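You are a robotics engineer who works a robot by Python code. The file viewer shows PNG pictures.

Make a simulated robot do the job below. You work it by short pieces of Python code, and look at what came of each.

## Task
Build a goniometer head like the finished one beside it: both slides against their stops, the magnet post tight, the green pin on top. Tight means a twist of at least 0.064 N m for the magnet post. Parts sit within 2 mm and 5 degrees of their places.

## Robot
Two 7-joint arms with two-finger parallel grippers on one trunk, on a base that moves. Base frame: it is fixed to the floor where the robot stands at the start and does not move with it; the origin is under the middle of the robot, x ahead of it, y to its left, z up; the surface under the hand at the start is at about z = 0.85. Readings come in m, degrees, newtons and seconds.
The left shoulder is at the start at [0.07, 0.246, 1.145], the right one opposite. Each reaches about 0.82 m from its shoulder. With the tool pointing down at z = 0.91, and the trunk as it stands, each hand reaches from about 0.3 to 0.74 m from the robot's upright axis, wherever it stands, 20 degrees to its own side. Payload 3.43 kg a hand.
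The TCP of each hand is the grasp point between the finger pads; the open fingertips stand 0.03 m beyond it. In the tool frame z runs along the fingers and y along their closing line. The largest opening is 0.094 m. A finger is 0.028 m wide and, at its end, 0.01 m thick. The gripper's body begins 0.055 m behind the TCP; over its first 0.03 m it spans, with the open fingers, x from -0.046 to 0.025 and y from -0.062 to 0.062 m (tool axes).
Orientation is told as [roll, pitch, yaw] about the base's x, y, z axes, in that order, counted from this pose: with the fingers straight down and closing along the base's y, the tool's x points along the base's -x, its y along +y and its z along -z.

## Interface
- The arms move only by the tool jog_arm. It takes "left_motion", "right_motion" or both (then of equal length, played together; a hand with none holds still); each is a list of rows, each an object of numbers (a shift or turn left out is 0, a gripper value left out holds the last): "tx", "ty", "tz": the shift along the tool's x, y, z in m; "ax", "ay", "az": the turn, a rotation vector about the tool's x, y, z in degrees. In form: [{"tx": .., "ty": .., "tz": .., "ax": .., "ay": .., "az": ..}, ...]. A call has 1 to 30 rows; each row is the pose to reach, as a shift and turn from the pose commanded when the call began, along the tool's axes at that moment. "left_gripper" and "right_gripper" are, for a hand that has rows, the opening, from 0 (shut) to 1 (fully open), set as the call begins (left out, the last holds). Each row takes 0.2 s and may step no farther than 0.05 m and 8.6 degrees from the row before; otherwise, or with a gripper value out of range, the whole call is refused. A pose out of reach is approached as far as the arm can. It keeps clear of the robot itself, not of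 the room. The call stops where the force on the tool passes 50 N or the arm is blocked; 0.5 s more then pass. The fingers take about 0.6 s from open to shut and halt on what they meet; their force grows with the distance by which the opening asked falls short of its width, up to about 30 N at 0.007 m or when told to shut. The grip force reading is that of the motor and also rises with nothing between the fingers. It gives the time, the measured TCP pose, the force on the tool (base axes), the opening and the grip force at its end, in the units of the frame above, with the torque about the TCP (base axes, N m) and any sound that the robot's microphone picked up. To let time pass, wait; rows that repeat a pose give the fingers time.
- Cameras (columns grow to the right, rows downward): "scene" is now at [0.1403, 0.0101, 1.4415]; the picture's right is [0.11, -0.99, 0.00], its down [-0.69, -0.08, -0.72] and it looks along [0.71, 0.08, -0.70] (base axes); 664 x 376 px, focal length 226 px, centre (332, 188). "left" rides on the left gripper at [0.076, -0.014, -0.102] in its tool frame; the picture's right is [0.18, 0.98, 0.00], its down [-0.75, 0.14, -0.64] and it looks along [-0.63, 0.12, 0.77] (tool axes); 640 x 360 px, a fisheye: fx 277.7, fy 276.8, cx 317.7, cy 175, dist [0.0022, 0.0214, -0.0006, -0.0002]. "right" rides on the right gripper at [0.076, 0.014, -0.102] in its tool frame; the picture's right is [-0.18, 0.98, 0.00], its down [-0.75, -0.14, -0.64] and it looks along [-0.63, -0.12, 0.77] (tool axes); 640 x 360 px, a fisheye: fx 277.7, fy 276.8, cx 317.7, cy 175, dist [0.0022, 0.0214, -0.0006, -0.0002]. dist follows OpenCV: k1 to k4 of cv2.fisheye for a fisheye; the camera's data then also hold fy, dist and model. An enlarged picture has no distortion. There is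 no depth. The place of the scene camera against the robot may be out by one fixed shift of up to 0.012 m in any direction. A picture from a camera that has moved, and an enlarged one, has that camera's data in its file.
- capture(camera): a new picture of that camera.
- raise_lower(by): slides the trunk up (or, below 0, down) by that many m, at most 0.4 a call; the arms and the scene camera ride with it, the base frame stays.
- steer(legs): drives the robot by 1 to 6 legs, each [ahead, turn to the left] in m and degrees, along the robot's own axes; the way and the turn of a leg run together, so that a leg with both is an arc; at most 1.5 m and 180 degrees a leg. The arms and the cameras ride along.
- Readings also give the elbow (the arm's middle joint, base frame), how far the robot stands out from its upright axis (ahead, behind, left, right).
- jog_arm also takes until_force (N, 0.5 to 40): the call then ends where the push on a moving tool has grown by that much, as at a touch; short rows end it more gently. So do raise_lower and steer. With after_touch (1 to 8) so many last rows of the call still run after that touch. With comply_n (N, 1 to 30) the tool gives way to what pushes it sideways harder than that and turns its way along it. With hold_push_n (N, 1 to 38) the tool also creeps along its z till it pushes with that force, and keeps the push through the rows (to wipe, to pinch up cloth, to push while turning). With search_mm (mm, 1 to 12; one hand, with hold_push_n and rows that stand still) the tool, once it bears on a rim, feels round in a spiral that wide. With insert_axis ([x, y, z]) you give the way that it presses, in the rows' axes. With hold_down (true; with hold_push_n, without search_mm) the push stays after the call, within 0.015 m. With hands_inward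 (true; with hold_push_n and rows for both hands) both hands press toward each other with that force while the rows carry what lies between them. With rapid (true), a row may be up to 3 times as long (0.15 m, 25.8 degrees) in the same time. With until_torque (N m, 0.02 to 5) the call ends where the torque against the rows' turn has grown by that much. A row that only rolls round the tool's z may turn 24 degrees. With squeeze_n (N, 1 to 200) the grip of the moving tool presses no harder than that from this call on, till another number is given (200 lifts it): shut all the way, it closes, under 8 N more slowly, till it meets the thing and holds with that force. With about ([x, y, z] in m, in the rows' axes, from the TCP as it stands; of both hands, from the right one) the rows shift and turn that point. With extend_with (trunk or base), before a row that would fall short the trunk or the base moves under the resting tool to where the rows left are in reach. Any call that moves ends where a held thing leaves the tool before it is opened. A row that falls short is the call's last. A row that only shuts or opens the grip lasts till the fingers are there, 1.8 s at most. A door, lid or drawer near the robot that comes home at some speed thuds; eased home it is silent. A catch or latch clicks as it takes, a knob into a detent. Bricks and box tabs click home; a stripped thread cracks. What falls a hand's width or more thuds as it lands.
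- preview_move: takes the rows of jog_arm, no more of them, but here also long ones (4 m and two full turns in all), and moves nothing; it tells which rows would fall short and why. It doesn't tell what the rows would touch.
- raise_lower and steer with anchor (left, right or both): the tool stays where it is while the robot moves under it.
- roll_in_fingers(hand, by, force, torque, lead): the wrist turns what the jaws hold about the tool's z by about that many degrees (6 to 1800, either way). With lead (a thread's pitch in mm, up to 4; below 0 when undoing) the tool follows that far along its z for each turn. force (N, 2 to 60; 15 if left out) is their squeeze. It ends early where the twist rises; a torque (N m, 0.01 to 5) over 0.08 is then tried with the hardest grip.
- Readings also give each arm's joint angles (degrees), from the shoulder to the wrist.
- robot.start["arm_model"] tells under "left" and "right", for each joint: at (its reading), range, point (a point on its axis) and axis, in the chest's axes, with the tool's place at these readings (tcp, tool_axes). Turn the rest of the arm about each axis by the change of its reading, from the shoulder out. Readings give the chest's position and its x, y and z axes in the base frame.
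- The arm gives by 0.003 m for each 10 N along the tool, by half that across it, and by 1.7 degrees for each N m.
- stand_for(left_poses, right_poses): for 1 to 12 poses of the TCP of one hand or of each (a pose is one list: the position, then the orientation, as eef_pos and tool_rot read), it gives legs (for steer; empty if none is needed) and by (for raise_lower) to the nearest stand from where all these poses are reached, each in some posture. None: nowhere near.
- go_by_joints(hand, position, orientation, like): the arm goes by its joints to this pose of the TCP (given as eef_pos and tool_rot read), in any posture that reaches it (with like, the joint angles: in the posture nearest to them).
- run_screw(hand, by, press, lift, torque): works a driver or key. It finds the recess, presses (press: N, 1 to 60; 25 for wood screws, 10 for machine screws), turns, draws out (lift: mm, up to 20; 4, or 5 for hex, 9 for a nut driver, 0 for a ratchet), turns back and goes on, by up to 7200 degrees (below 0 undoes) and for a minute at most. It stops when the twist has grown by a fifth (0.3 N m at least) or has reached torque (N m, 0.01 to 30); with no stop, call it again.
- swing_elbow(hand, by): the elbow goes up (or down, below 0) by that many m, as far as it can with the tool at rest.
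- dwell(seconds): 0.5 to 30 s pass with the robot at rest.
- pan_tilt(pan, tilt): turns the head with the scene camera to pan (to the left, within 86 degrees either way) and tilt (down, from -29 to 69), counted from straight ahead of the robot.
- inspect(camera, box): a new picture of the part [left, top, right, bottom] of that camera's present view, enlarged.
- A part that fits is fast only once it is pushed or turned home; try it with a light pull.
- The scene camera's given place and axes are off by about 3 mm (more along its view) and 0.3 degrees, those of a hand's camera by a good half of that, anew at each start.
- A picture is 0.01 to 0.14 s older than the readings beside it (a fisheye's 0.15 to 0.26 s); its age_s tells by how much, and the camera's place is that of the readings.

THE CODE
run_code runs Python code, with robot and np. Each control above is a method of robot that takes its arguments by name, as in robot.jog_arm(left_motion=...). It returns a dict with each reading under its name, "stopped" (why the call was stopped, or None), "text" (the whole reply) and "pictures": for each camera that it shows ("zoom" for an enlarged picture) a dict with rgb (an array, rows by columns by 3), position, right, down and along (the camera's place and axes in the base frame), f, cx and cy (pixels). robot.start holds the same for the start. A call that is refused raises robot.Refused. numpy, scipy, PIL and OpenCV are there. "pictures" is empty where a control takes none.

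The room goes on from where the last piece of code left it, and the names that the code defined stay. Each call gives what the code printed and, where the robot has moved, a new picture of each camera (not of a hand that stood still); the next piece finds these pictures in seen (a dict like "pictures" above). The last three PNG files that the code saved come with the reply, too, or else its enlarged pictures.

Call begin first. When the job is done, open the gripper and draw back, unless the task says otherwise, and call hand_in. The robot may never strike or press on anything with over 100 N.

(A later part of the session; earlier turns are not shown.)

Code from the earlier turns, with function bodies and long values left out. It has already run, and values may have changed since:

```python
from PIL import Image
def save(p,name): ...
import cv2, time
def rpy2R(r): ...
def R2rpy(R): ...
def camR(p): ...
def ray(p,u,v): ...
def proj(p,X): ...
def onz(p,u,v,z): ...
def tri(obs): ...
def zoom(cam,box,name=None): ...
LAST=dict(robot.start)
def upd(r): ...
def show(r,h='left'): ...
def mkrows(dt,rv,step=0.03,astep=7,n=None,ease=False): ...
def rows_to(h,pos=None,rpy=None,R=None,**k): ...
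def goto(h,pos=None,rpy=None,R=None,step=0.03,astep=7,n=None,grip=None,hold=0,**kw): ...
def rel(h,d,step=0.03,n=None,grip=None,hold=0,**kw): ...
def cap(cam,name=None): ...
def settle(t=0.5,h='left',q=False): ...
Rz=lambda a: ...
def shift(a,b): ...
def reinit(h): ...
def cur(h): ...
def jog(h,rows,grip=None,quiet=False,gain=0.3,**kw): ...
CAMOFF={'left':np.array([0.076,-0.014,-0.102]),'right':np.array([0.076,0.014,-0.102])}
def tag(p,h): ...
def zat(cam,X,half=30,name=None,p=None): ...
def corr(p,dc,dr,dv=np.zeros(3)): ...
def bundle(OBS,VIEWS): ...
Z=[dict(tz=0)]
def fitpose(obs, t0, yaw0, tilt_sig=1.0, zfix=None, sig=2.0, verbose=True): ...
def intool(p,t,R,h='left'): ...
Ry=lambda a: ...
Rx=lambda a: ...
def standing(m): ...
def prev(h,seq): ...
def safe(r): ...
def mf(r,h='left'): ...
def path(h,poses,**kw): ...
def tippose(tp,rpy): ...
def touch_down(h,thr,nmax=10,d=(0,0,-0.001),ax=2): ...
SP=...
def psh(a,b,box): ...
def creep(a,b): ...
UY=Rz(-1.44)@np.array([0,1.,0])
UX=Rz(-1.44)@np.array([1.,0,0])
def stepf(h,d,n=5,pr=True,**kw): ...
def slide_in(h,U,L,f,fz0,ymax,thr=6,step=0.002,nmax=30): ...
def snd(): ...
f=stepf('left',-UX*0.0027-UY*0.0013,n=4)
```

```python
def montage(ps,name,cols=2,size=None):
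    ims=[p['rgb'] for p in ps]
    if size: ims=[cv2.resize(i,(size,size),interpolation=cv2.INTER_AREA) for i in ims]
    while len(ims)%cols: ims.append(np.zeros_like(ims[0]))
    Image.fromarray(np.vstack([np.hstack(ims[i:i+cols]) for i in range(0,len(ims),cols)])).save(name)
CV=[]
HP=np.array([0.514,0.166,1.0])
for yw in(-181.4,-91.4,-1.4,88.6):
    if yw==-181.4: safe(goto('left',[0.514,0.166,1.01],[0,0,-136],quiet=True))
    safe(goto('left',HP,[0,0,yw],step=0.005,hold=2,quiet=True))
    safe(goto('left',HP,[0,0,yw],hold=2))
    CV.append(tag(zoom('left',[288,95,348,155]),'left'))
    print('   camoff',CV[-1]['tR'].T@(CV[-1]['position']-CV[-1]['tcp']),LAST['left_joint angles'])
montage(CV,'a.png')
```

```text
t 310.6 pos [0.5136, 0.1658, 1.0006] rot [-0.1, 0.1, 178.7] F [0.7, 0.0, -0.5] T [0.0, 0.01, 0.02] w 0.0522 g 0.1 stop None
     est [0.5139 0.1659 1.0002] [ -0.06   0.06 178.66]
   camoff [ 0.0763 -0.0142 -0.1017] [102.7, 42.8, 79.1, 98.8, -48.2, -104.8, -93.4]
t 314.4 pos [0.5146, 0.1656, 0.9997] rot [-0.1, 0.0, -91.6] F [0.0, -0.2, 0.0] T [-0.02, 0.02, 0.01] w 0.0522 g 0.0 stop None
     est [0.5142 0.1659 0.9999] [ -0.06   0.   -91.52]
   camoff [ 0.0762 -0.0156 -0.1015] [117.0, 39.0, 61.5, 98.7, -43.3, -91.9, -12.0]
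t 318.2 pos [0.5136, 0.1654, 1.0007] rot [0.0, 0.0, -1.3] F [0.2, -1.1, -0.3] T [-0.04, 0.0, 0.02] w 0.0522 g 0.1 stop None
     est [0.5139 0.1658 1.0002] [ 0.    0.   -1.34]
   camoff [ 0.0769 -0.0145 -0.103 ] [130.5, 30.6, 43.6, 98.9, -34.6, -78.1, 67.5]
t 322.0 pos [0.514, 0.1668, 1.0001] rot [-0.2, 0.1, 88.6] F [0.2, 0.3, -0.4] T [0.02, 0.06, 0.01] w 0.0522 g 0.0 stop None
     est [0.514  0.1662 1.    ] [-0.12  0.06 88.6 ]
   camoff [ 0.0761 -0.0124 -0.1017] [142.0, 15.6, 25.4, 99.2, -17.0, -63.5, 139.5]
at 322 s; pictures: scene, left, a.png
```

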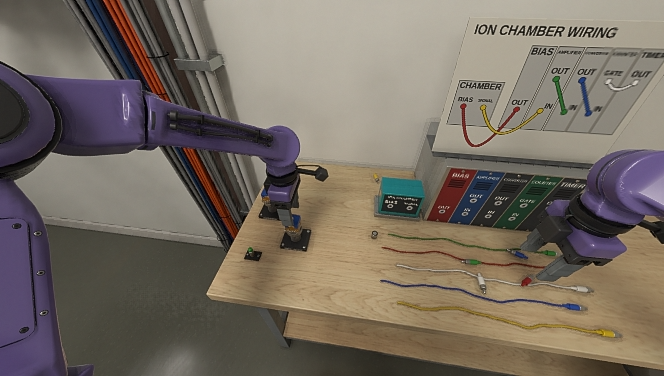

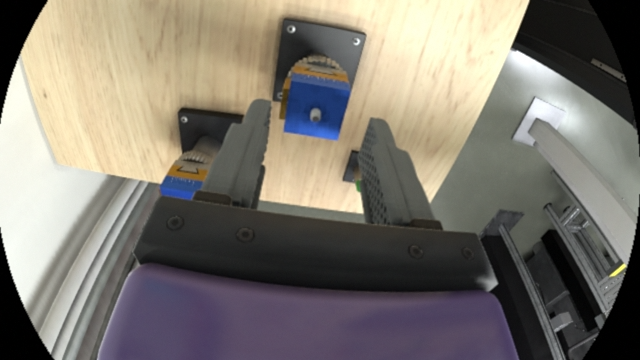

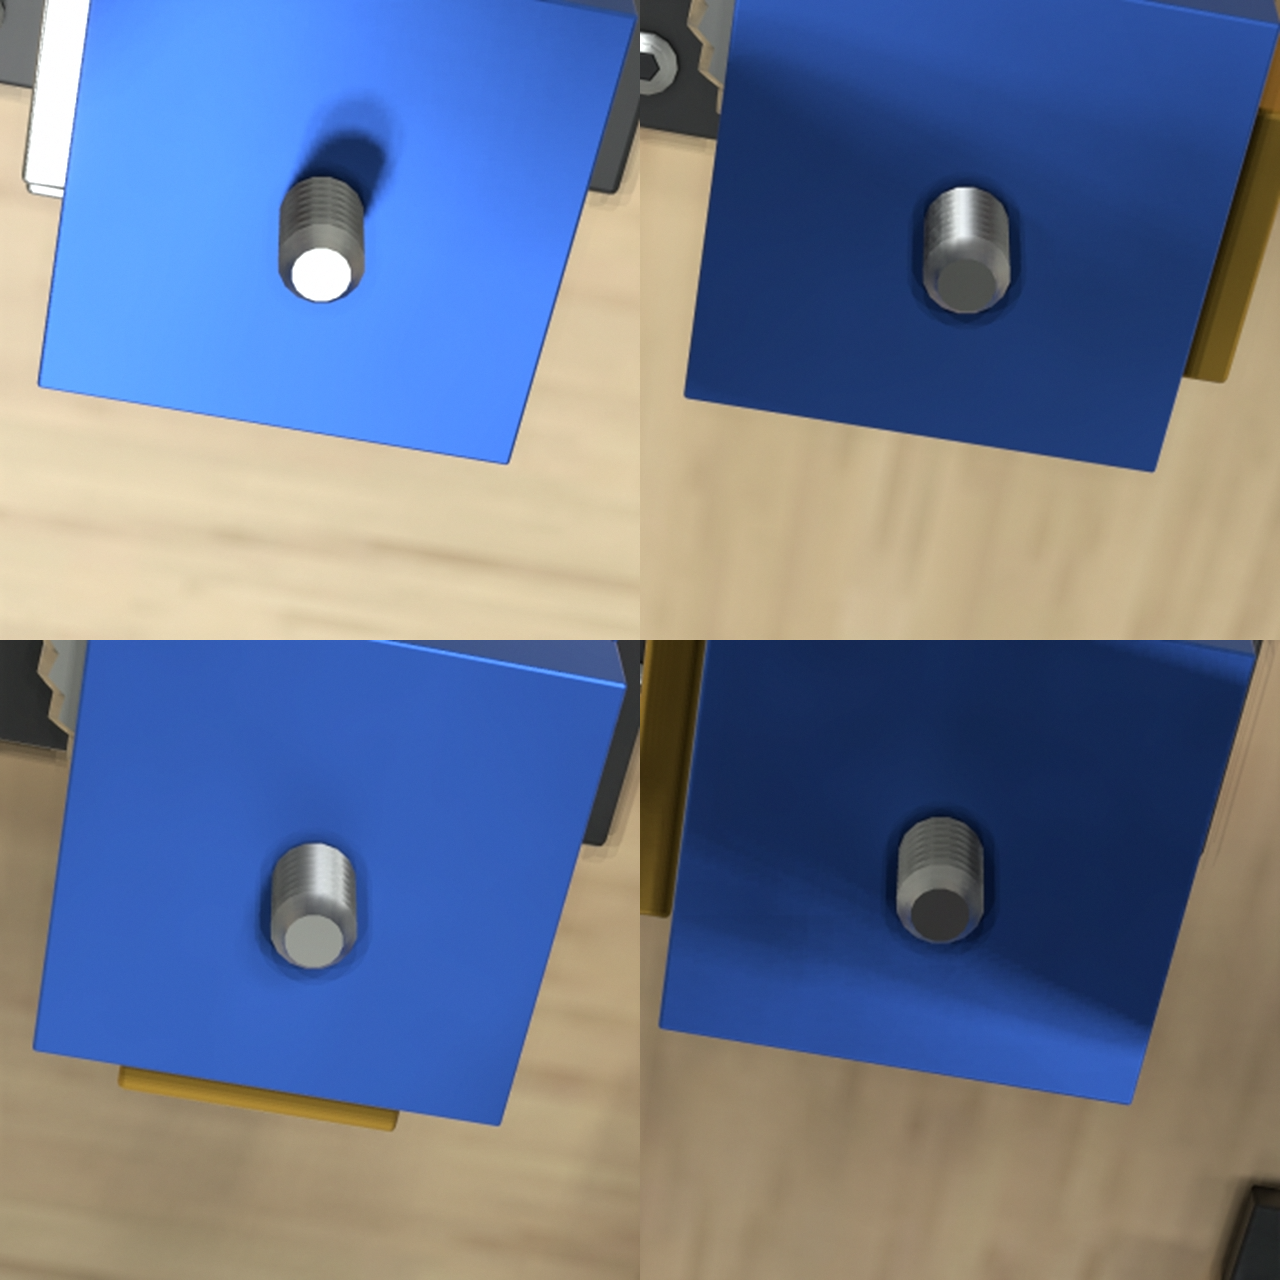

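```python
def nom(p,h='left',off=None):
    q=dict(p); q['position']=p['tcp']+p['tR']@(CAMOFF[h] if off is None else off); return q
px=[(321,274),(326,286),(314,301),(300,275)]
Xs=np.array([onz(nom(p),*uv,0.958) for p,uv in zip(CV,px)]); print(Xs)
STUD=Xs.mean(0); print('stud',STUD)
offs=np.array([p['tR'].T@(STUD-X) for p,X in zip(CV,Xs)]); print(offs*1000, offs.mean(0)*1000)
CAMOFF['left']=CAMOFF['left']+offs.mean(0); print(CAMOFF)
safe(goto('left',[0.52,0.05,1.01],[0,0,45],step=0.02))
safe(goto('left',[0.535,-0.075,0.93],[0,0,0],step=0.02,hold=2,grip=0.42))
PO1=zat('left',[0.555,-0.077,0.862],30,'a.png')
print(LAST['text'])
prev('left',[([0.553,-0.07,0.93],rpy2R([0,0,-90])),([0.553,-0.077,0.883],rpy2R([0,0,-90]))])
```

```text
[[0.5129 0.1654 0.958 ]
 [0.5152 0.1648 0.958 ]
 [0.5162 0.1665 0.958 ]
 [0.515  0.1672 0.958 ]]
stud [0.5148 0.166  0.958 ]
[[ 1.9391 -0.5685  0.0044]
 [ 1.1791 -0.4491  0.0008]
 [ 1.3199 -0.5315  0.    ]
 [ 1.2187  0.1741  0.0015]] [ 1.4142 -0.3437  0.0017]
{'left': array([ 0.0774, -0.0143, -0.102 ]), 'right': array([ 0.076,  0.014, -0.102])}
t 324.0 pos [0.5183, 0.0495, 1.0087] rot [0.1, -0.3, 45.0] F [0.0, -0.7, 0.2] T [0.03, 0.02, 0.02] w 0.0522 g 0.0 stop None
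     est [0.5195 0.0498 1.0096] [ 0.06 -0.18 45.  ]
t 326.4 pos [0.535, -0.0747, 0.9297] rot [0.1, 0.3, 0.1] F [0.3, 1.1, -0.2] T [0.01, 0.03, -0.03] w 0.0392 g 0.1 stop None
     est [ 0.535  -0.0749  0.9299] [0.06 0.18 0.06]
clock: 326.4
left_eef_pos: [0.535, -0.0747, 0.9297]
left_tool_rot: [0.1, 0.3, 0.1]
left_wrist_force: [0.3, 1.1, -0.2]
left_mean force: [0.43, -0.24, -0.27]
left_torque: [0.01, 0.03, -0.03]
left_width: 0.0392
left_grasp_force: 0.1
left_joint angles: [109.0, -9.6, 52.5, 61.5, -28.4, -79.5, 79.0]
left_elbow: [0.3444, 0.1766, 1.2324]
right_eef_pos: [0.4001, -0.361, 1.0618]
right_tool_rot: [-0.2, 0.2, 89.9]
right_wrist_force: [0.4, -0.7, -0.2]
right_mean force: [0.19, 0.44, -0.05]
right_torque: [-0.01, 0.0, 0.0]
right_width: 0.0511
right_grasp_force: 0.1
right_joint angles: [168.4, 78.4, 23.1, 121.0, -36.7, -114.7, -16.9]
right_elbow: [0.1096, -0.5288, 1.2234]
left joints allow a turn about the tool's z of: [270.0, -100.0]
trunk travel left (down, up): [-0.738, 0.102]
robot x, y, heading: [0.0005, 0.0025, -0.2]
stands out: [0.592, 0.272, 0.309, 0.601]
chest position: [-0.0003, 0.0002, 1.1588]
chest axes: [[1.0, 0.0, -0.0001], [0.0, 1.0, 0.0001], [0.0001, -0.0001, 1.0]]
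head pan, tilt: [6.5, 44.1]
every row is in reach
at 326 s; pictures: scene, left, a.png
```

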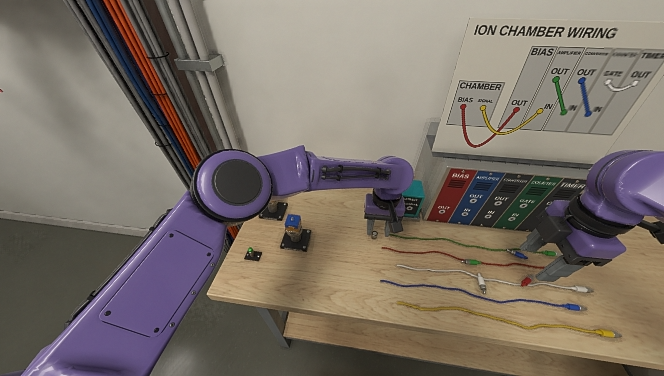

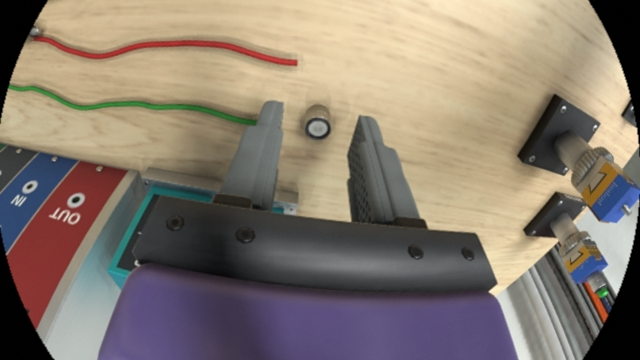

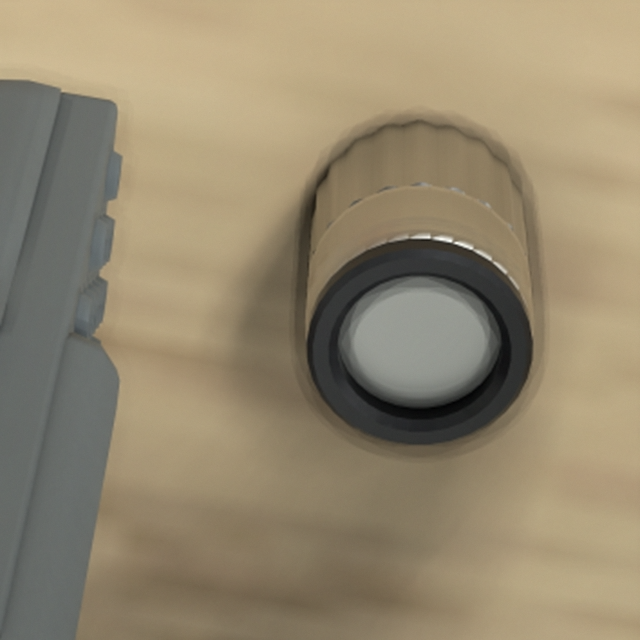

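```python
safe(goto('left',[0.552,-0.065,0.925],[0,0,-90],step=0.01,hold=2))
PO2=zat('left',[0.555,-0.077,0.862],30,'a.png')
```

```text
t 329.6 pos [0.5529, -0.0662, 0.9258] rot [-0.2, -0.1, -90.2] F [-0.2, -0.1, 0.4] T [-0.02, -0.02, -0.01] w 0.0392 g 0.0 stop None
     est [ 0.5523 -0.0654  0.9252] [ -0.12  -0.06 -90.12]
at 330 s; pictures: scene, left, a.png
```

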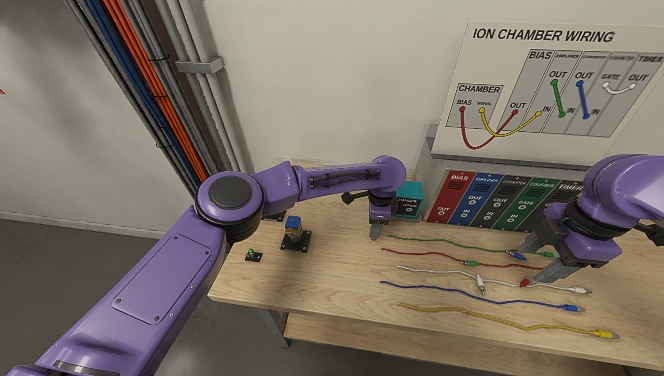

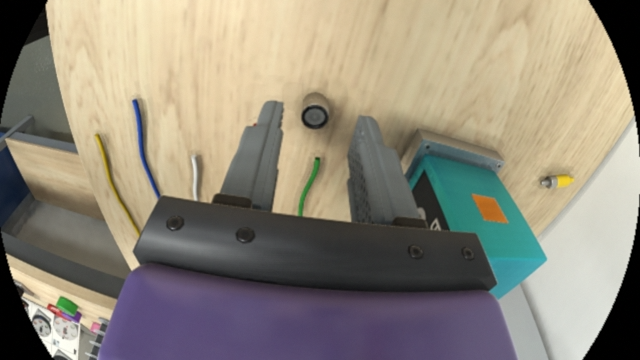

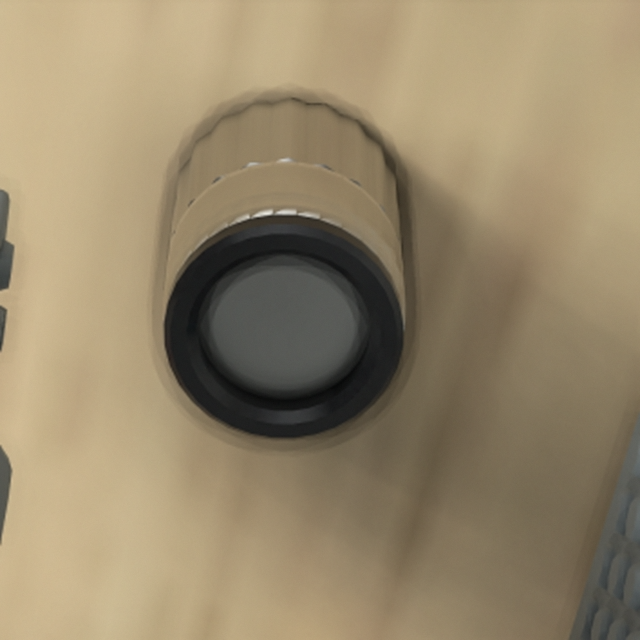

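```python
X,e=tri([(nom(PO1),420,347),(nom(PO2),284.5,334)]); print(X,e)
print(tri([(PO1,420,347),(PO2,284.5,334)]))
for p,a,c_ in[(PO1,(307,347),(533,347)),(PO2,(165,334),(404,334))]:
    print('dia',np.linalg.norm(onz(nom(p),*a,X[2])-onz(nom(p),*c_,X[2])))
# bottom near edge
for p,uv in[(PO1,(420,121)),(PO2,(287,98))]:
    for z in(0.848,0.849,0.850): print(z,np.linalg.norm((onz(nom(p),*uv,z)-X)[:2]))
# side view
o,d=ray(SP,410,200); o2,d2=ray(SP,375,443)
def h_at(p,u,v,XY,rad=0):
    o,d=ray(p,u,v); s=(np.linalg.norm(XY[:2]-o[:2])-rad)/np.linalg.norm(d[:2]); return (o+d*s)[2]
print([round(h_at(SP,*uv,X,0.009),4) for uv in[(413,204),(393,328),(381,415),(377,440)]])
POST=X
safe(goto('left',[X[0],X[1],0.91],[0,0,-90],step=0.005,hold=2))
PO3=zat('left',[X[0],X[1],0.862],32,'a.png')
```

```text
[ 0.5516 -0.071   0.869 ] [0.02, 0.02]
(array([ 0.5501, -0.0709,  0.8728]), [1.12, 1.12])
dia 0.017652002147567583
dia 0.01756289422336942
0.848 0.009063670243226143
0.849 0.00953119095003718
0.85 0.009998719590764508
0.848 0.009165513755565088
0.849 0.009584834562075675
0.85 0.01000417092638658
[np.float64(0.851), np.float64(0.8626), np.float64(0.8706), np.float64(0.8729)]
t 330.8 pos [0.5508, -0.0698, 0.9109] rot [0.3, -0.3, -90.0] F [-0.3, -0.3, 0.8] T [0.02, 0.0, -0.03] w 0.0392 g 0.0 stop None
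     est [ 0.5513 -0.0707  0.9103] [  0.18  -0.18 -90.  ]
at 331 s; pictures: scene, left, a.png
```

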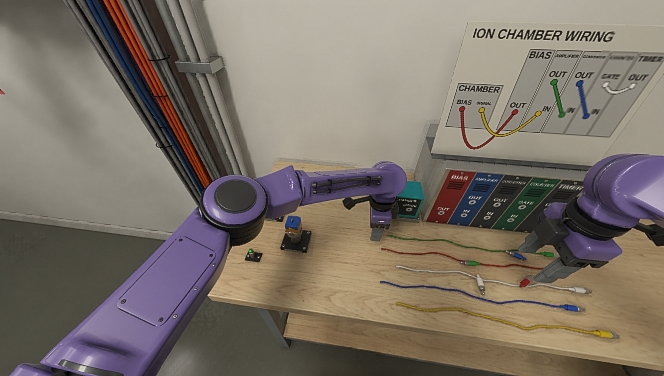

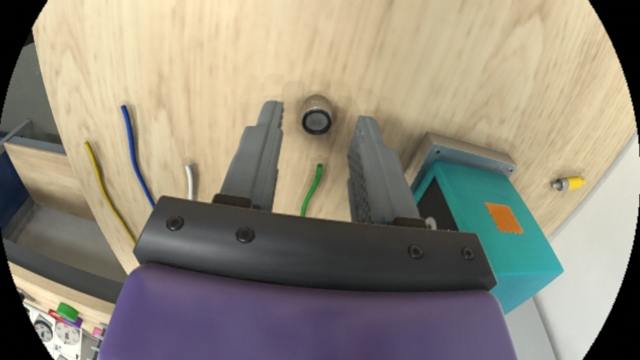

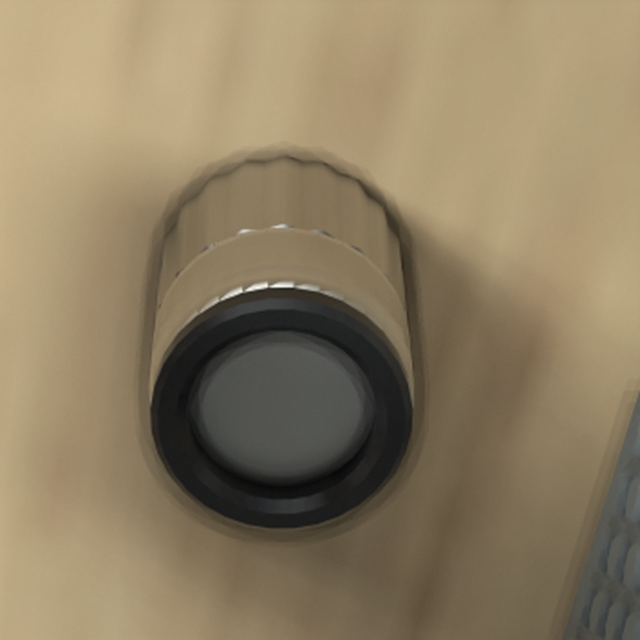

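```python
for z in(0.869,0.871): print(onz(nom(PO3),282,414,z))
Xp=0.5*(onz(nom(PO3),282,414,0.8695)+POST)
safe(goto('left',[Xp[0],Xp[1],0.893],[0,0,-90],step=0.005,grip=0.32,hold=1))
safe(goto('left',[Xp[0],Xp[1],0.8845],[0,0,-90],step=0.003,until_force=4,hold=2))
PG0=tag(zoom('left',[280,85,360,165],'a.png'),'left')
jog('left',Z*2,grip=0.0,squeeze_n=6)
jog('left',Z*4,grip=0.0,squeeze_n=200)
ZP=cur('left')[0][2]
PG1=tag(zoom('left',[280,85,360,165],'b.png'),'left')
safe(rel('left',[0,0,0.005],step=0.002,hold=2))
r=settle(1.5,q=True); print('weight',mf(r),r['left_width'])
PG2=tag(zoom('left',[280,85,360,165],'c.png'),'left')
```

```text
[ 0.5513 -0.072   0.869 ]
[ 0.5511 -0.0709  0.871 ]
t 332.1 pos [0.551, -0.0729, 0.8914] rot [0.3, 0.2, -90.1] F [0.7, -0.5, 0.7] T [0.0, -0.01, -0.04] w 0.0303 g 0.1 stop None
     est [ 0.5513 -0.0718  0.8925] [  0.18   0.12 -90.06]
t 333.2 pos [0.552, -0.0716, 0.8848] rot [-0.2, 0.2, -90.0] F [0.0, 0.0, 0.1] T [-0.01, 0.01, 0.02] w 0.0303 g 0.0 stop None
     est [ 0.5516 -0.0715  0.8846] [ -0.12   0.12 -90.  ]
t 334.8 pos [0.5521, -0.0713, 0.8844] rot [-0.2, -0.3, -90.0] F [0.2, -0.2, 0.2] T [0.05, 0.0, -0.01] w 0.0177 g 7.3 stop None
     est [ 0.5517 -0.0714  0.8845] [ -0.17  -0.13 -90.  ]
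t 335.7 pos [0.5522, -0.0714, 0.8844] rot [-0.2, -0.2, -90.0] F [-0.5, 0.4, 1.3] T [0.01, 0.02, -0.03] w 0.0172 g 30.3 stop None
     est [ 0.5519 -0.0714  0.8845] [ -0.19  -0.17 -90.  ]
t 336.8 pos [0.5531, -0.071, 0.8891] rot [-0.2, -0.3, -90.0] F [-0.4, -0.2, 0.2] T [-0.01, -0.02, 0.06] w 0.0172 g 30.3 stop None
     est [ 0.5522 -0.0713  0.8894] [ -0.19  -0.25 -90.  ]
weight [ 0.09  0.   -0.41] 0.0172
at 338 s; pictures: scene, left, a.png, b.png, c.png
```

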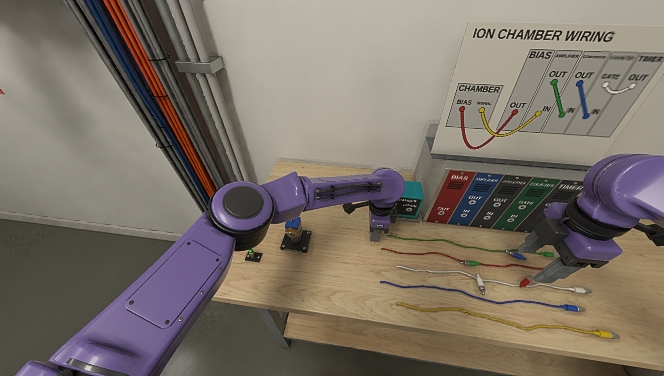

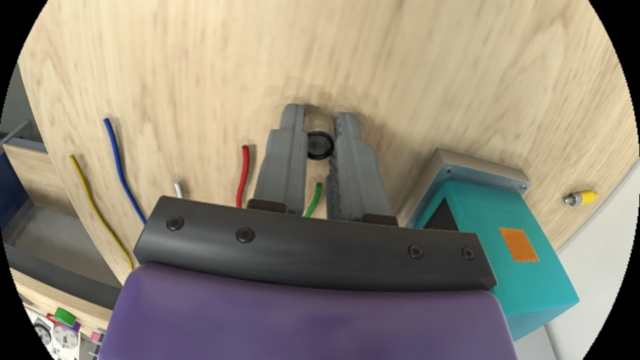

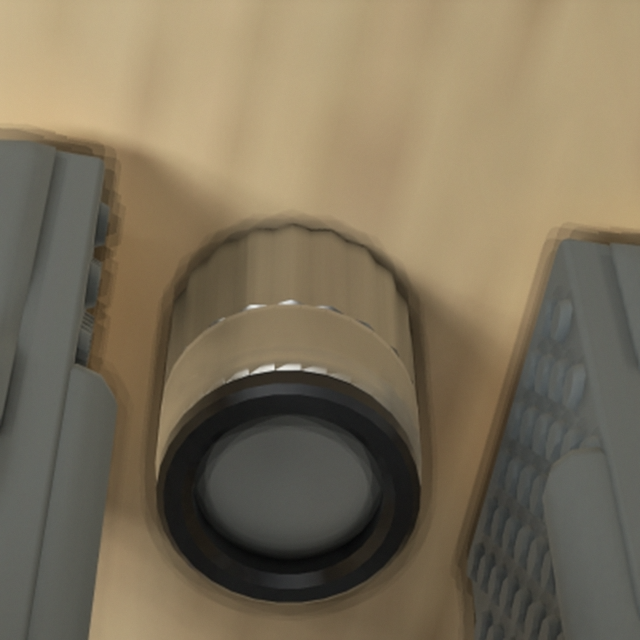

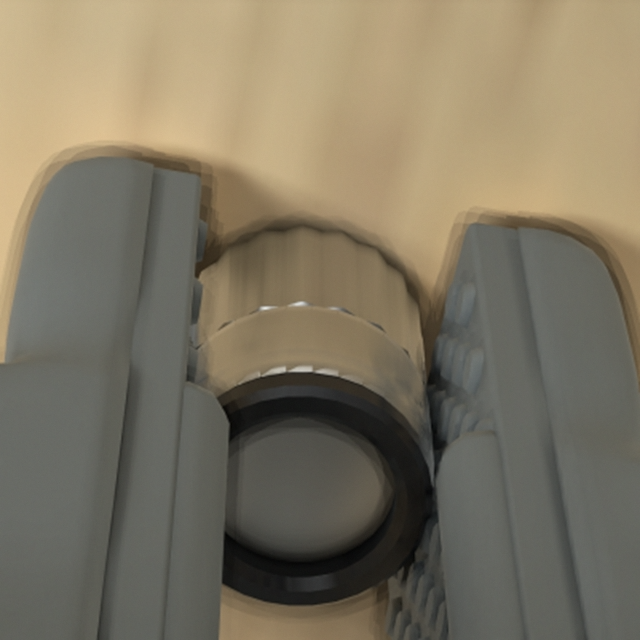

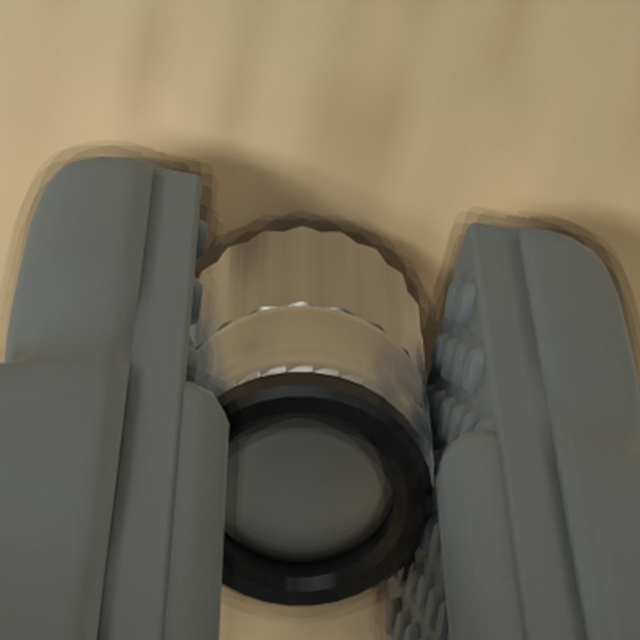

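```python
def toolpt(p,u,v,depth,h='left'):
    o,d=ray(p,u,v); dt=p['tR'].T@d; o=CAMOFF[h]; return o+dt*(depth-o[2])/dt[2]
for dp in(0.0135,0.0155): print(toolpt(PG2,302,497,dp)*1000)
print('bottom edge',toolpt(PG2,305,228,0.0355)*1000)
safe(rel('left',[0,0,0.015],step=0.005))
safe(goto('left',[0.53,0.05,0.92],[0,0,-91.4],step=0.01))
safe(goto('left',[0.52,0.09,1.005],[0,0,-91.4],step=0.01))
safe(goto('left',[STUD[0],STUD[1],1.005],[0,0,-91.4],step=0.008))
safe(goto('left',[STUD[0],STUD[1],1.0],[0,0,-91.4],step=0.003,hold=2))
PA1=tag(zoom('left',[270,70,370,170],'a.png'),'left')
PAs=zat('scene',[STUD[0],STUD[1],0.96],20,'b.png')
print(LAST['text'])
```

```text
[ 0.708   0.0098 13.5   ]
[-0.6203  0.2583 15.5   ]
bottom edge [ 8.7552 -1.2674 35.5   ]
t 339.5 pos [0.5517, -0.0702, 0.9037] rot [-0.2, -0.2, -90.1] F [0.0, -1.0, -0.8] T [0.01, -0.03, -0.01] w 0.0172 g 30.3 stop None
     est [ 0.5521 -0.071   0.9042] [ -0.2   -0.22 -90.06]
t 342.9 pos [0.5292, 0.05, 0.9218] rot [0.0, 0.1, -91.0] F [0.0, 0.7, -0.3] T [0.0, 0.01, 0.02] w 0.0172 g 30.3 stop None
     est [0.5298 0.05   0.9205] [ -0.     0.06 -91.16]
t 345.4 pos [0.5194, 0.089, 1.0066] rot [0.0, 0.1, -91.5] F [-0.1, -1.0, -0.3] T [-0.03, 0.02, 0.03] w 0.0172 g 29.9 stop None
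     est [0.5198 0.0897 1.0055] [  0.     0.06 -91.46]
t 347.9 pos [0.5145, 0.1635, 1.0044] rot [0.0, 0.1, -91.6] F [0.9, 0.4, -0.7] T [0.0, -0.02, 0.02] w 0.0172 g 29.6 stop None
     est [0.5147 0.1652 1.0048] [  0.     0.06 -91.52]
t 348.8 pos [0.5147, 0.1658, 1.0007] rot [0.0, 0.1, -91.5] F [0.5, -0.4, 0.2] T [0.01, -0.01, -0.01] w 0.0172 g 29.7 stop None
     est [0.5148 0.1659 1.0002] [  0.     0.06 -91.46]
clock: 348.8
left_eef_pos: [0.5147, 0.1658, 1.0007]
left_tool_rot: [0.0, 0.1, -91.5]
left_wrist_force: [0.5, -0.4, 0.2]
left_mean force: [-0.05, 0.3, -1.01]
left_torque: [0.01, -0.01, -0.01]
left_width: 0.0172
left_grasp_force: 29.7
left_joint angles: [112.0, 40.6, 66.6, 98.9, -46.2, -94.9, -9.5]
left_elbow: [0.2949, 0.413, 1.2437]
right_eef_pos: [0.4002, -0.3609, 1.0618]
right_tool_rot: [-0.2, 0.2, 89.9]
right_wrist_force: [-1.3, -0.7, 0.8]
right_mean force: [-0.15, 0.03, 0.29]
right_torque: [-0.02, -0.03, 0.0]
right_width: 0.0511
right_grasp_force: 0.1
right_joint angles: [167.6, 79.1, 22.8, 121.5, -38.3, -113.8, -17.2]
right_elbow: [0.1113, -0.527, 1.2256]
left joints allow a turn about the tool's z of: [200.0, -250.0]
trunk travel left (down, up): [-0.745, 0.095]
robot x, y, heading: [0.0005, 0.0025, -0.2]
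stands out: [0.57, 0.272, 0.49, 0.601]
chest position: [0.0004, 0.0004, 1.166]
chest axes: [[1.0, 0.0, -0.0002], [0.0, 1.0, 0.0001], [0.0002, -0.0001, 1.0]]
head pan, tilt: [6.5, 44.1]
at 349 s; pictures: scene, left, a.png, b.png
```

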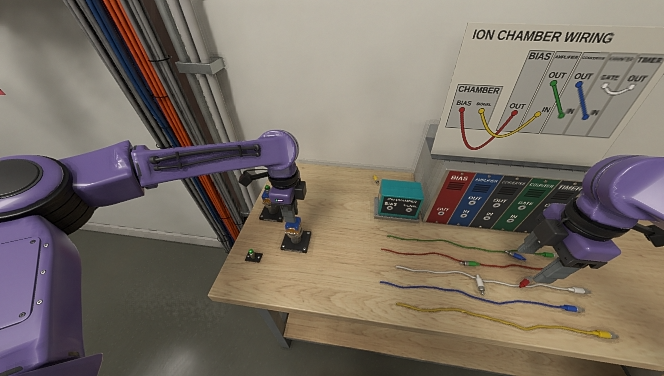

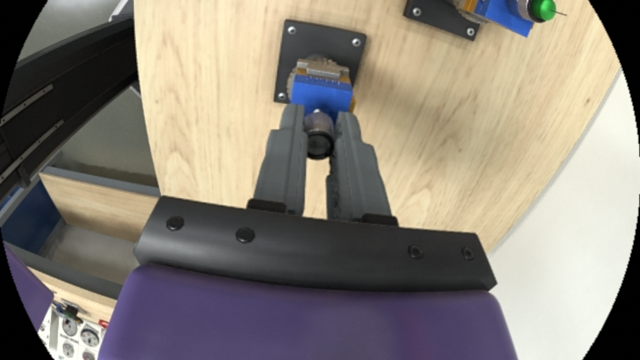

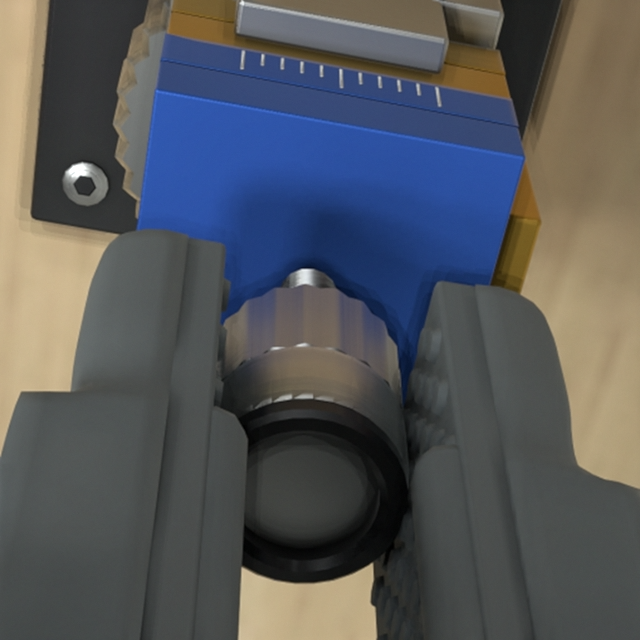

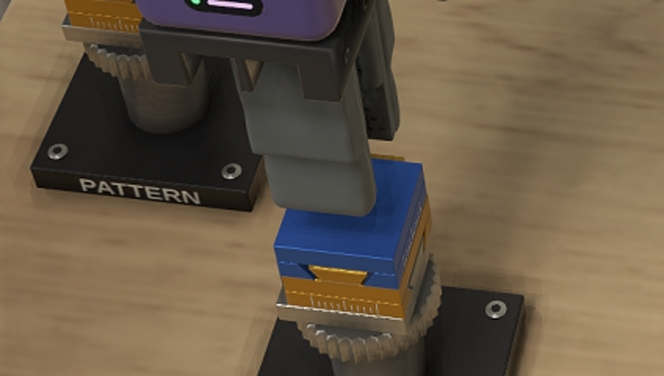

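```python
a,c_=onz(nom(PA1),155,91,0.949),onz(nom(PA1),524,156,0.949); print(np.linalg.norm(a-c_))
m=(a+c_)/2-0.0179*UY; print('centre',m,'base edge',onz(nom(PA1),307,269,0.949),'tcp',PA1['tcp'])
off=m-PA1['tcp']; off[2]=0; print(off*1000)
safe(rel('left',off*0.7+[0,0,-0.004],step=0.002,hold=1,gain=0))
r=touch_down('left',1.5,nmax=14,d=(0,0,-0.0008)); snd()
PA2=tag(zoom('left',[270,70,370,170],'a.png'),'left')
```

```text
0.03548117584919546
centre [0.5151 0.1657 0.949 ] base edge [0.5147 0.1684 0.949 ] tcp [0.5148 0.1659 1.0002]
[ 0.3045 -0.1719  0.    ]
t 349.7 pos [0.5153, 0.1664, 0.9967] rot [0.0, 0.1, -91.5] F [0.3, 0.5, 0.0] T [-0.05, 0.05, -0.03] w 0.0172 g 30.0 stop None
     est [0.515  0.1658 0.9962] [  0.     0.06 -91.46]
0 [0.515  0.1658 0.9954] [0.5145, 0.1658, 0.9946] [ 0.28  0.08 -0.11] [0.04, 0.02, 0.02] 
1 [0.515  0.1658 0.9946] [0.5153, 0.1654, 0.9947] [ 0.16 -0.18 -0.72] [-0.04, -0.02, -0.03] 
2 [0.515  0.1658 0.9938] [0.5144, 0.166, 0.9933] [ 0.32  0.06 -0.74] [0.01, 0.03, -0.02] 
3 [0.515  0.1658 0.993 ] [0.5138, 0.1659, 0.9932] [ 0.07  0.13 -0.4 ] [-0.01, 0.0, 0.03] 
4 [0.515  0.1658 0.9922] [0.5141, 0.1657, 0.9927] [ 0.    0.15 -0.29] [-0.01, 0.01, 0.02] 
5 [0.515  0.1658 0.9914] [0.5145, 0.1654, 0.9922] [ 0.04 -0.04 -0.53] [0.0, -0.03, -0.01] 
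6 [0.515  0.1658 0.9906] [0.5159, 0.1659, 0.9913] [ 0.25  0.04 -0.55] [-0.01, 0.02, -0.01] 
7 [0.515  0.1658 0.9898] [0.5159, 0.1659, 0.9914] [-0.35 -0.35 -0.35] [-0.01, 0.01, 0.04] 
8 [0.515  0.1658 0.989 ] [0.5147, 0.1653, 0.9884] [-0.03  0.13 -0.23] [0.04, 0.01, 0.0] 
9 [0.515  0.1658 0.9882] [0.5149, 0.1653, 0.9884] [-0.77  0.03 -0.7 ] [0.0, 0.05, -0.01] 
10 [0.515  0.1658 0.9874] [0.5149, 0.1655, 0.9882] [-0.27 -1.22 -0.37] [-0.06, 0.04, 0.0] 
11 [0.515  0.1658 0.9866] [0.5148, 0.1654, 0.9882] [ 0.18 -0.27  2.22] [-0.01, 0.04, 0.02]
at 361 s; pictures: scene, left, a.png
```

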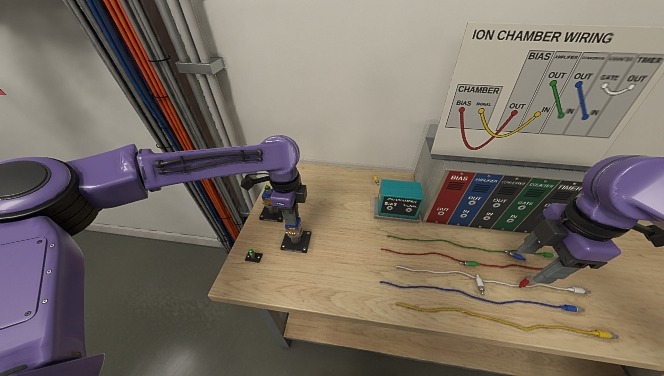

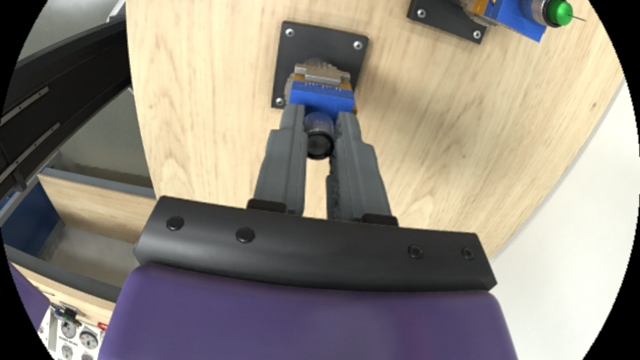

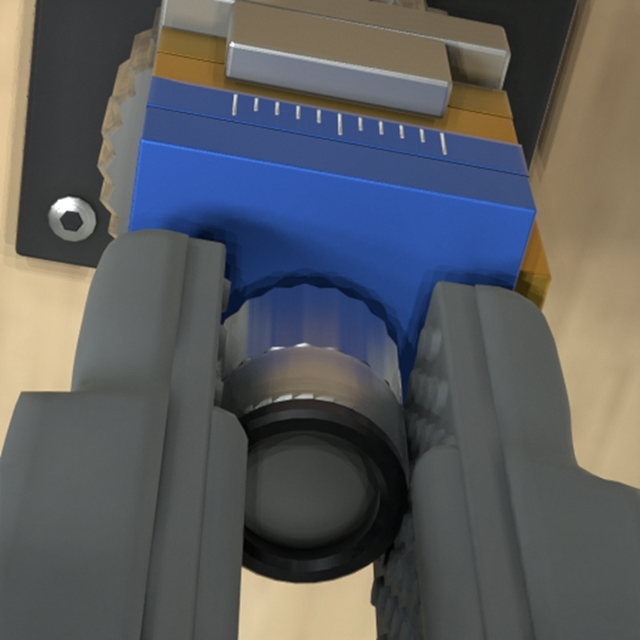

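```python
rows=[dict(az=10.0*i,tz=0.0004+0.001*10*i/360) for i in range(1,17)]
rows+=[rows[-1]]*3
r=jog('left',rows,gain=0,until_torque=0.1); snd(); print(mf(r)); print(r['text'])
PA3=tag(zoom('left',[270,70,370,170],'a.png'),'left')
```

```text
t 364.9 pos [0.5144, 0.166, 0.9871] rot [-0.3, 0.1, 108.4] F [-0.3, 0.3, 3.5] T [-0.01, 0.06, 0.03] w 0.0172 g 29.9 stop None
     est [0.515  0.1658 0.9858] [ -0.02  -0.06 108.54]
[ 0.19 -0.01  3.4 ]
clock: 364.9
left_eef_pos: [0.5144, 0.166, 0.9871]
left_tool_rot: [-0.3, 0.1, 108.4]
left_wrist_force: [-0.3, 0.3, 3.5]
left_mean force: [0.19, -0.01, 3.4]
left_torque: [-0.01, 0.06, 0.03]
left_width: 0.0172
left_grasp_force: 29.9
left_joint angles: [89.2, 43.7, 92.5, 99.1, -53.9, -112.0, -159.7]
left_elbow: [0.3009, 0.429, 1.1664]
right_eef_pos: [0.4003, -0.3613, 1.0602]
right_tool_rot: [-0.2, 0.1, 89.9]
right_wrist_force: [0.4, -0.7, 0.1]
right_mean force: [-0.37, 0.26, 0.34]
right_torque: [0.04, 0.04, -0.04]
right_width: 0.0511
right_grasp_force: 0.1
right_joint angles: [167.6, 79.1, 22.8, 121.5, -38.3, -113.8, -17.2]
right_elbow: [0.1113, -0.527, 1.2256]
left joints allow a turn about the tool's z of: [40.0, -360.0]
trunk travel left (down, up): [-0.745, 0.095]
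robot x, y, heading: [0.0005, 0.0025, -0.2]
stands out: [0.576, 0.272, 0.492, 0.602]
chest position: [0.0, 0.0002, 1.1661]
chest axes: [[1.0, 0.0, 0.0002], [0.0, 1.0, 0.0002], [-0.0002, -0.0002, 1.0]]
head pan, tilt: [6.5, 44.1]
at 365 s; pictures: scene, left, a.png
```

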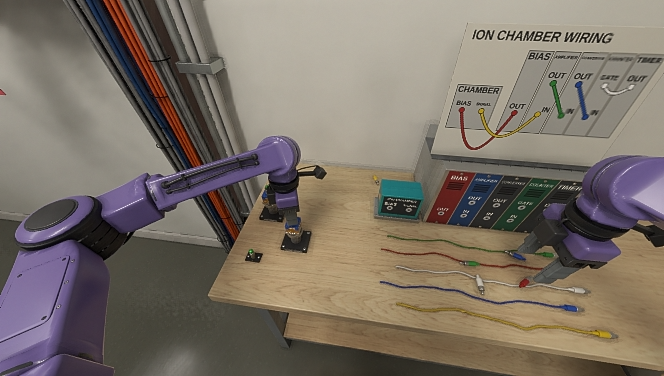

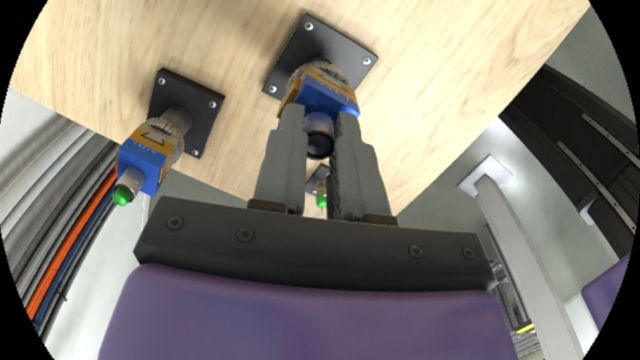

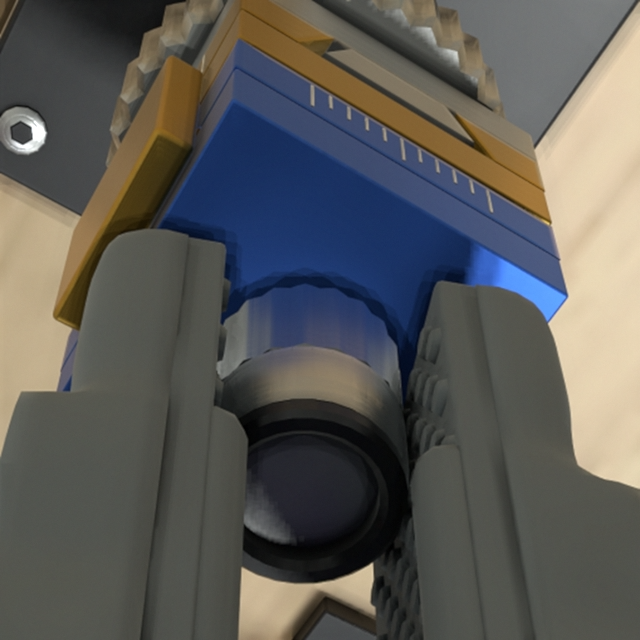

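```python
for i in range(4):
    f=stepf('left',[0,0,0.0009],n=5)
    if f[2]<-2.0: break
PA4=tag(zoom('left',[270,70,370,170],'a.png'),'left')
print(psh(PA3,PA4,(200,20,560,220)))
```

```text
[0.515  0.1658 0.9867] [0.5144, 0.1661, 0.9871] F [ 0.22 -0.07  1.12] T [-0.01, 0.04, -0.01] 0.0172 
[0.515  0.1658 0.9876] [0.5145, 0.1658, 0.9876] F [-0.44  0.03 -0.9 ] T [0.01, 0.03, -0.03] 0.0172 
[0.515  0.1658 0.9885] [0.5145, 0.1659, 0.9876] F [-0.6  -0.45 -1.24] T [0.0, 0.03, 0.0] 0.0172 
[0.515  0.1658 0.9894] [0.5151, 0.1663, 0.9883] F [-0.5  -0.72 -2.06] T [0.0, 0.02, -0.01] 0.0172 
[-0.89  0.09]
at 369 s; pictures: scene, a.png
```

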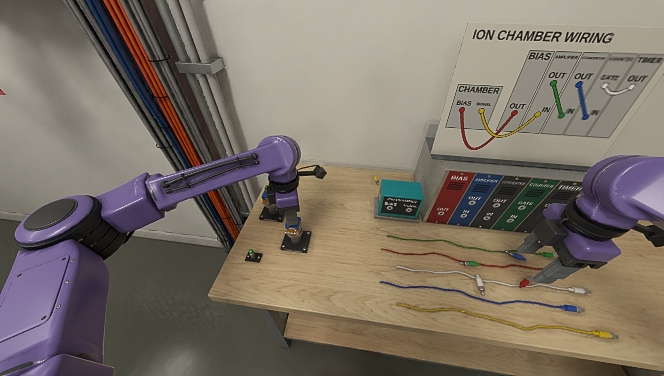

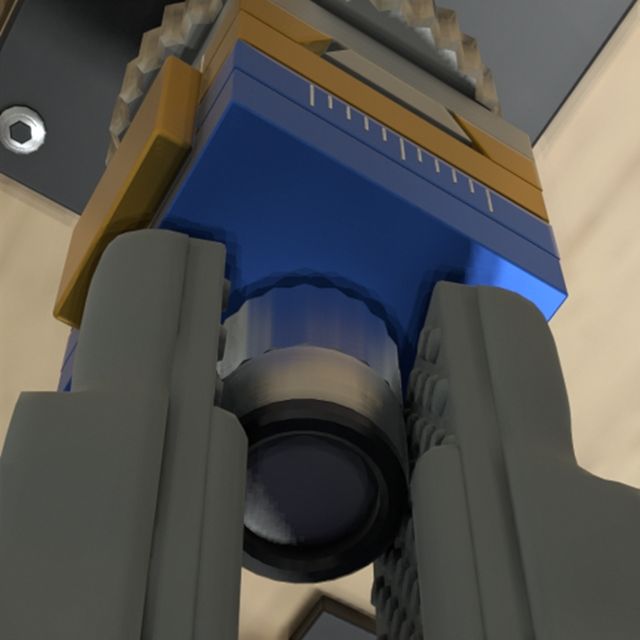

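```python
stepf('left',[0.0003,0,-0.0022],n=3)
jog('left',Z*4,grip=0.29,gain=0)
p,_=cur('left')
safe(goto('left',p,[0,0,-170],astep=12,gain=0))
safe(goto('left',[0.5153,0.166,0.9872],[0,0,-91.4],astep=12,hold=2))
PB0=tag(zoom('left',[270,70,370,170],'a.png'),'left')
r=upd(robot.roll_in_fingers(hand='left',by=540,force=12,torque=0.08,lead=1.0)); print(r['text']); print([k for k in r.keys()])
reinit('left')
PB1=tag(zoom('left',[270,70,370,170],'b.png'),'left')
```

```text
[0.5153 0.1658 0.9872] [0.5154, 0.167, 0.9885] F [-0.65 -0.31 -0.19] T [0.01, 0.04, 0.02] 0.0172 
t 371.2 pos [0.5155, 0.1669, 0.9884] rot [-0.2, 0.1, 108.7] F [-0.2, 0.2, 0.2] T [0.03, 0.04, 0.0] w 0.0271 g 0.2 stop None
     est [0.5153 0.1658 0.9872] [ -0.02  -0.06 108.54]
t 373.2 pos [0.5157, 0.1668, 0.9884] rot [-0.1, 0.2, -169.8] F [0.3, 1.1, 0.6] T [-0.04, -0.02, -0.01] w 0.0271 g 0.0 stop None
     est [0.5153 0.1658 0.9872] [   0.    0. -170.]
t 375.2 pos [0.5159, 0.1662, 0.9883] rot [0.2, 0.1, -91.3] F [0.2, 0.0, 0.1] T [-0.03, 0.03, 0.02] w 0.0271 g 0.1 stop None
     est [0.5155 0.1661 0.9875] [  0.12   0.06 -91.34]
clock: 404.9
left_eef_pos: [0.5145, 0.1656, 0.9863]
left_tool_rot: [-0.2, -0.3, 88.8]
left_wrist_force: [0.0, 0.3, 0.5]
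left_mean force: [0.09, -0.1, 0.24]
left_torque: [0.05, 0.02, 0.02]
left_width: 0.0286
left_grasp_force: 0.0
left_joint angles: [75.9, 41.8, 108.6, 99.2, -55.2, -125.4, -172.3]
left_elbow: [0.298, 0.4175, 1.1185]
right_eef_pos: [0.4007, -0.3612, 1.0602]
right_tool_rot: [-0.2, 0.1, 89.9]
right_wrist_force: [0.4, -0.1, -1.5]
right_mean force: [-0.1, -0.27, -0.03]
right_torque: [0.0, 0.06, -0.01]
right_width: 0.0511
right_grasp_force: 0.1
right_joint angles: [167.6, 79.2, 22.8, 121.5, -38.5, -113.7, -17.3]
right_elbow: [0.1125, -0.5268, 1.226]
trunk travel left (down, up): [-0.745, 0.095]
robot x, y, heading: [0.0005, 0.0025, -0.2]
stands out: [0.569, 0.272, 0.493, 0.602]
chest position: [-0.0002, -0.0001, 1.1694]
chest axes: [[1.0, 0.0, -0.0001], [0.0, 1.0, 0.0001], [0.0001, -0.0001, 1.0]]
head pan, tilt: [6.5, 44.1]
fingers rolled: 540.0
strokes: 4
['stopped', 'text', 'clock', 'left_eef_pos', 'left_tool_rot', 'left_wrist_force', 'left_mean force', 'left_torque', 'left_width', 'left_grasp_force', 'left_joint angles', 'left_elbow', 'right_eef_pos', 'right_tool_rot', 'right_wrist_force', 'right_mean force', 'right_torque', 'right_width', 'right_grasp_force', 'right_joint angles', 'right_elbow', 'trunk travel left (down, up)', 'robot x, y, heading', 'stands out', 'chest position', 'chest axes', 'head pan, tilt', 'fingers rolled', 'strokes', 'pictures']
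at 405 s; pictures: scene, left, a.png, b.png
```

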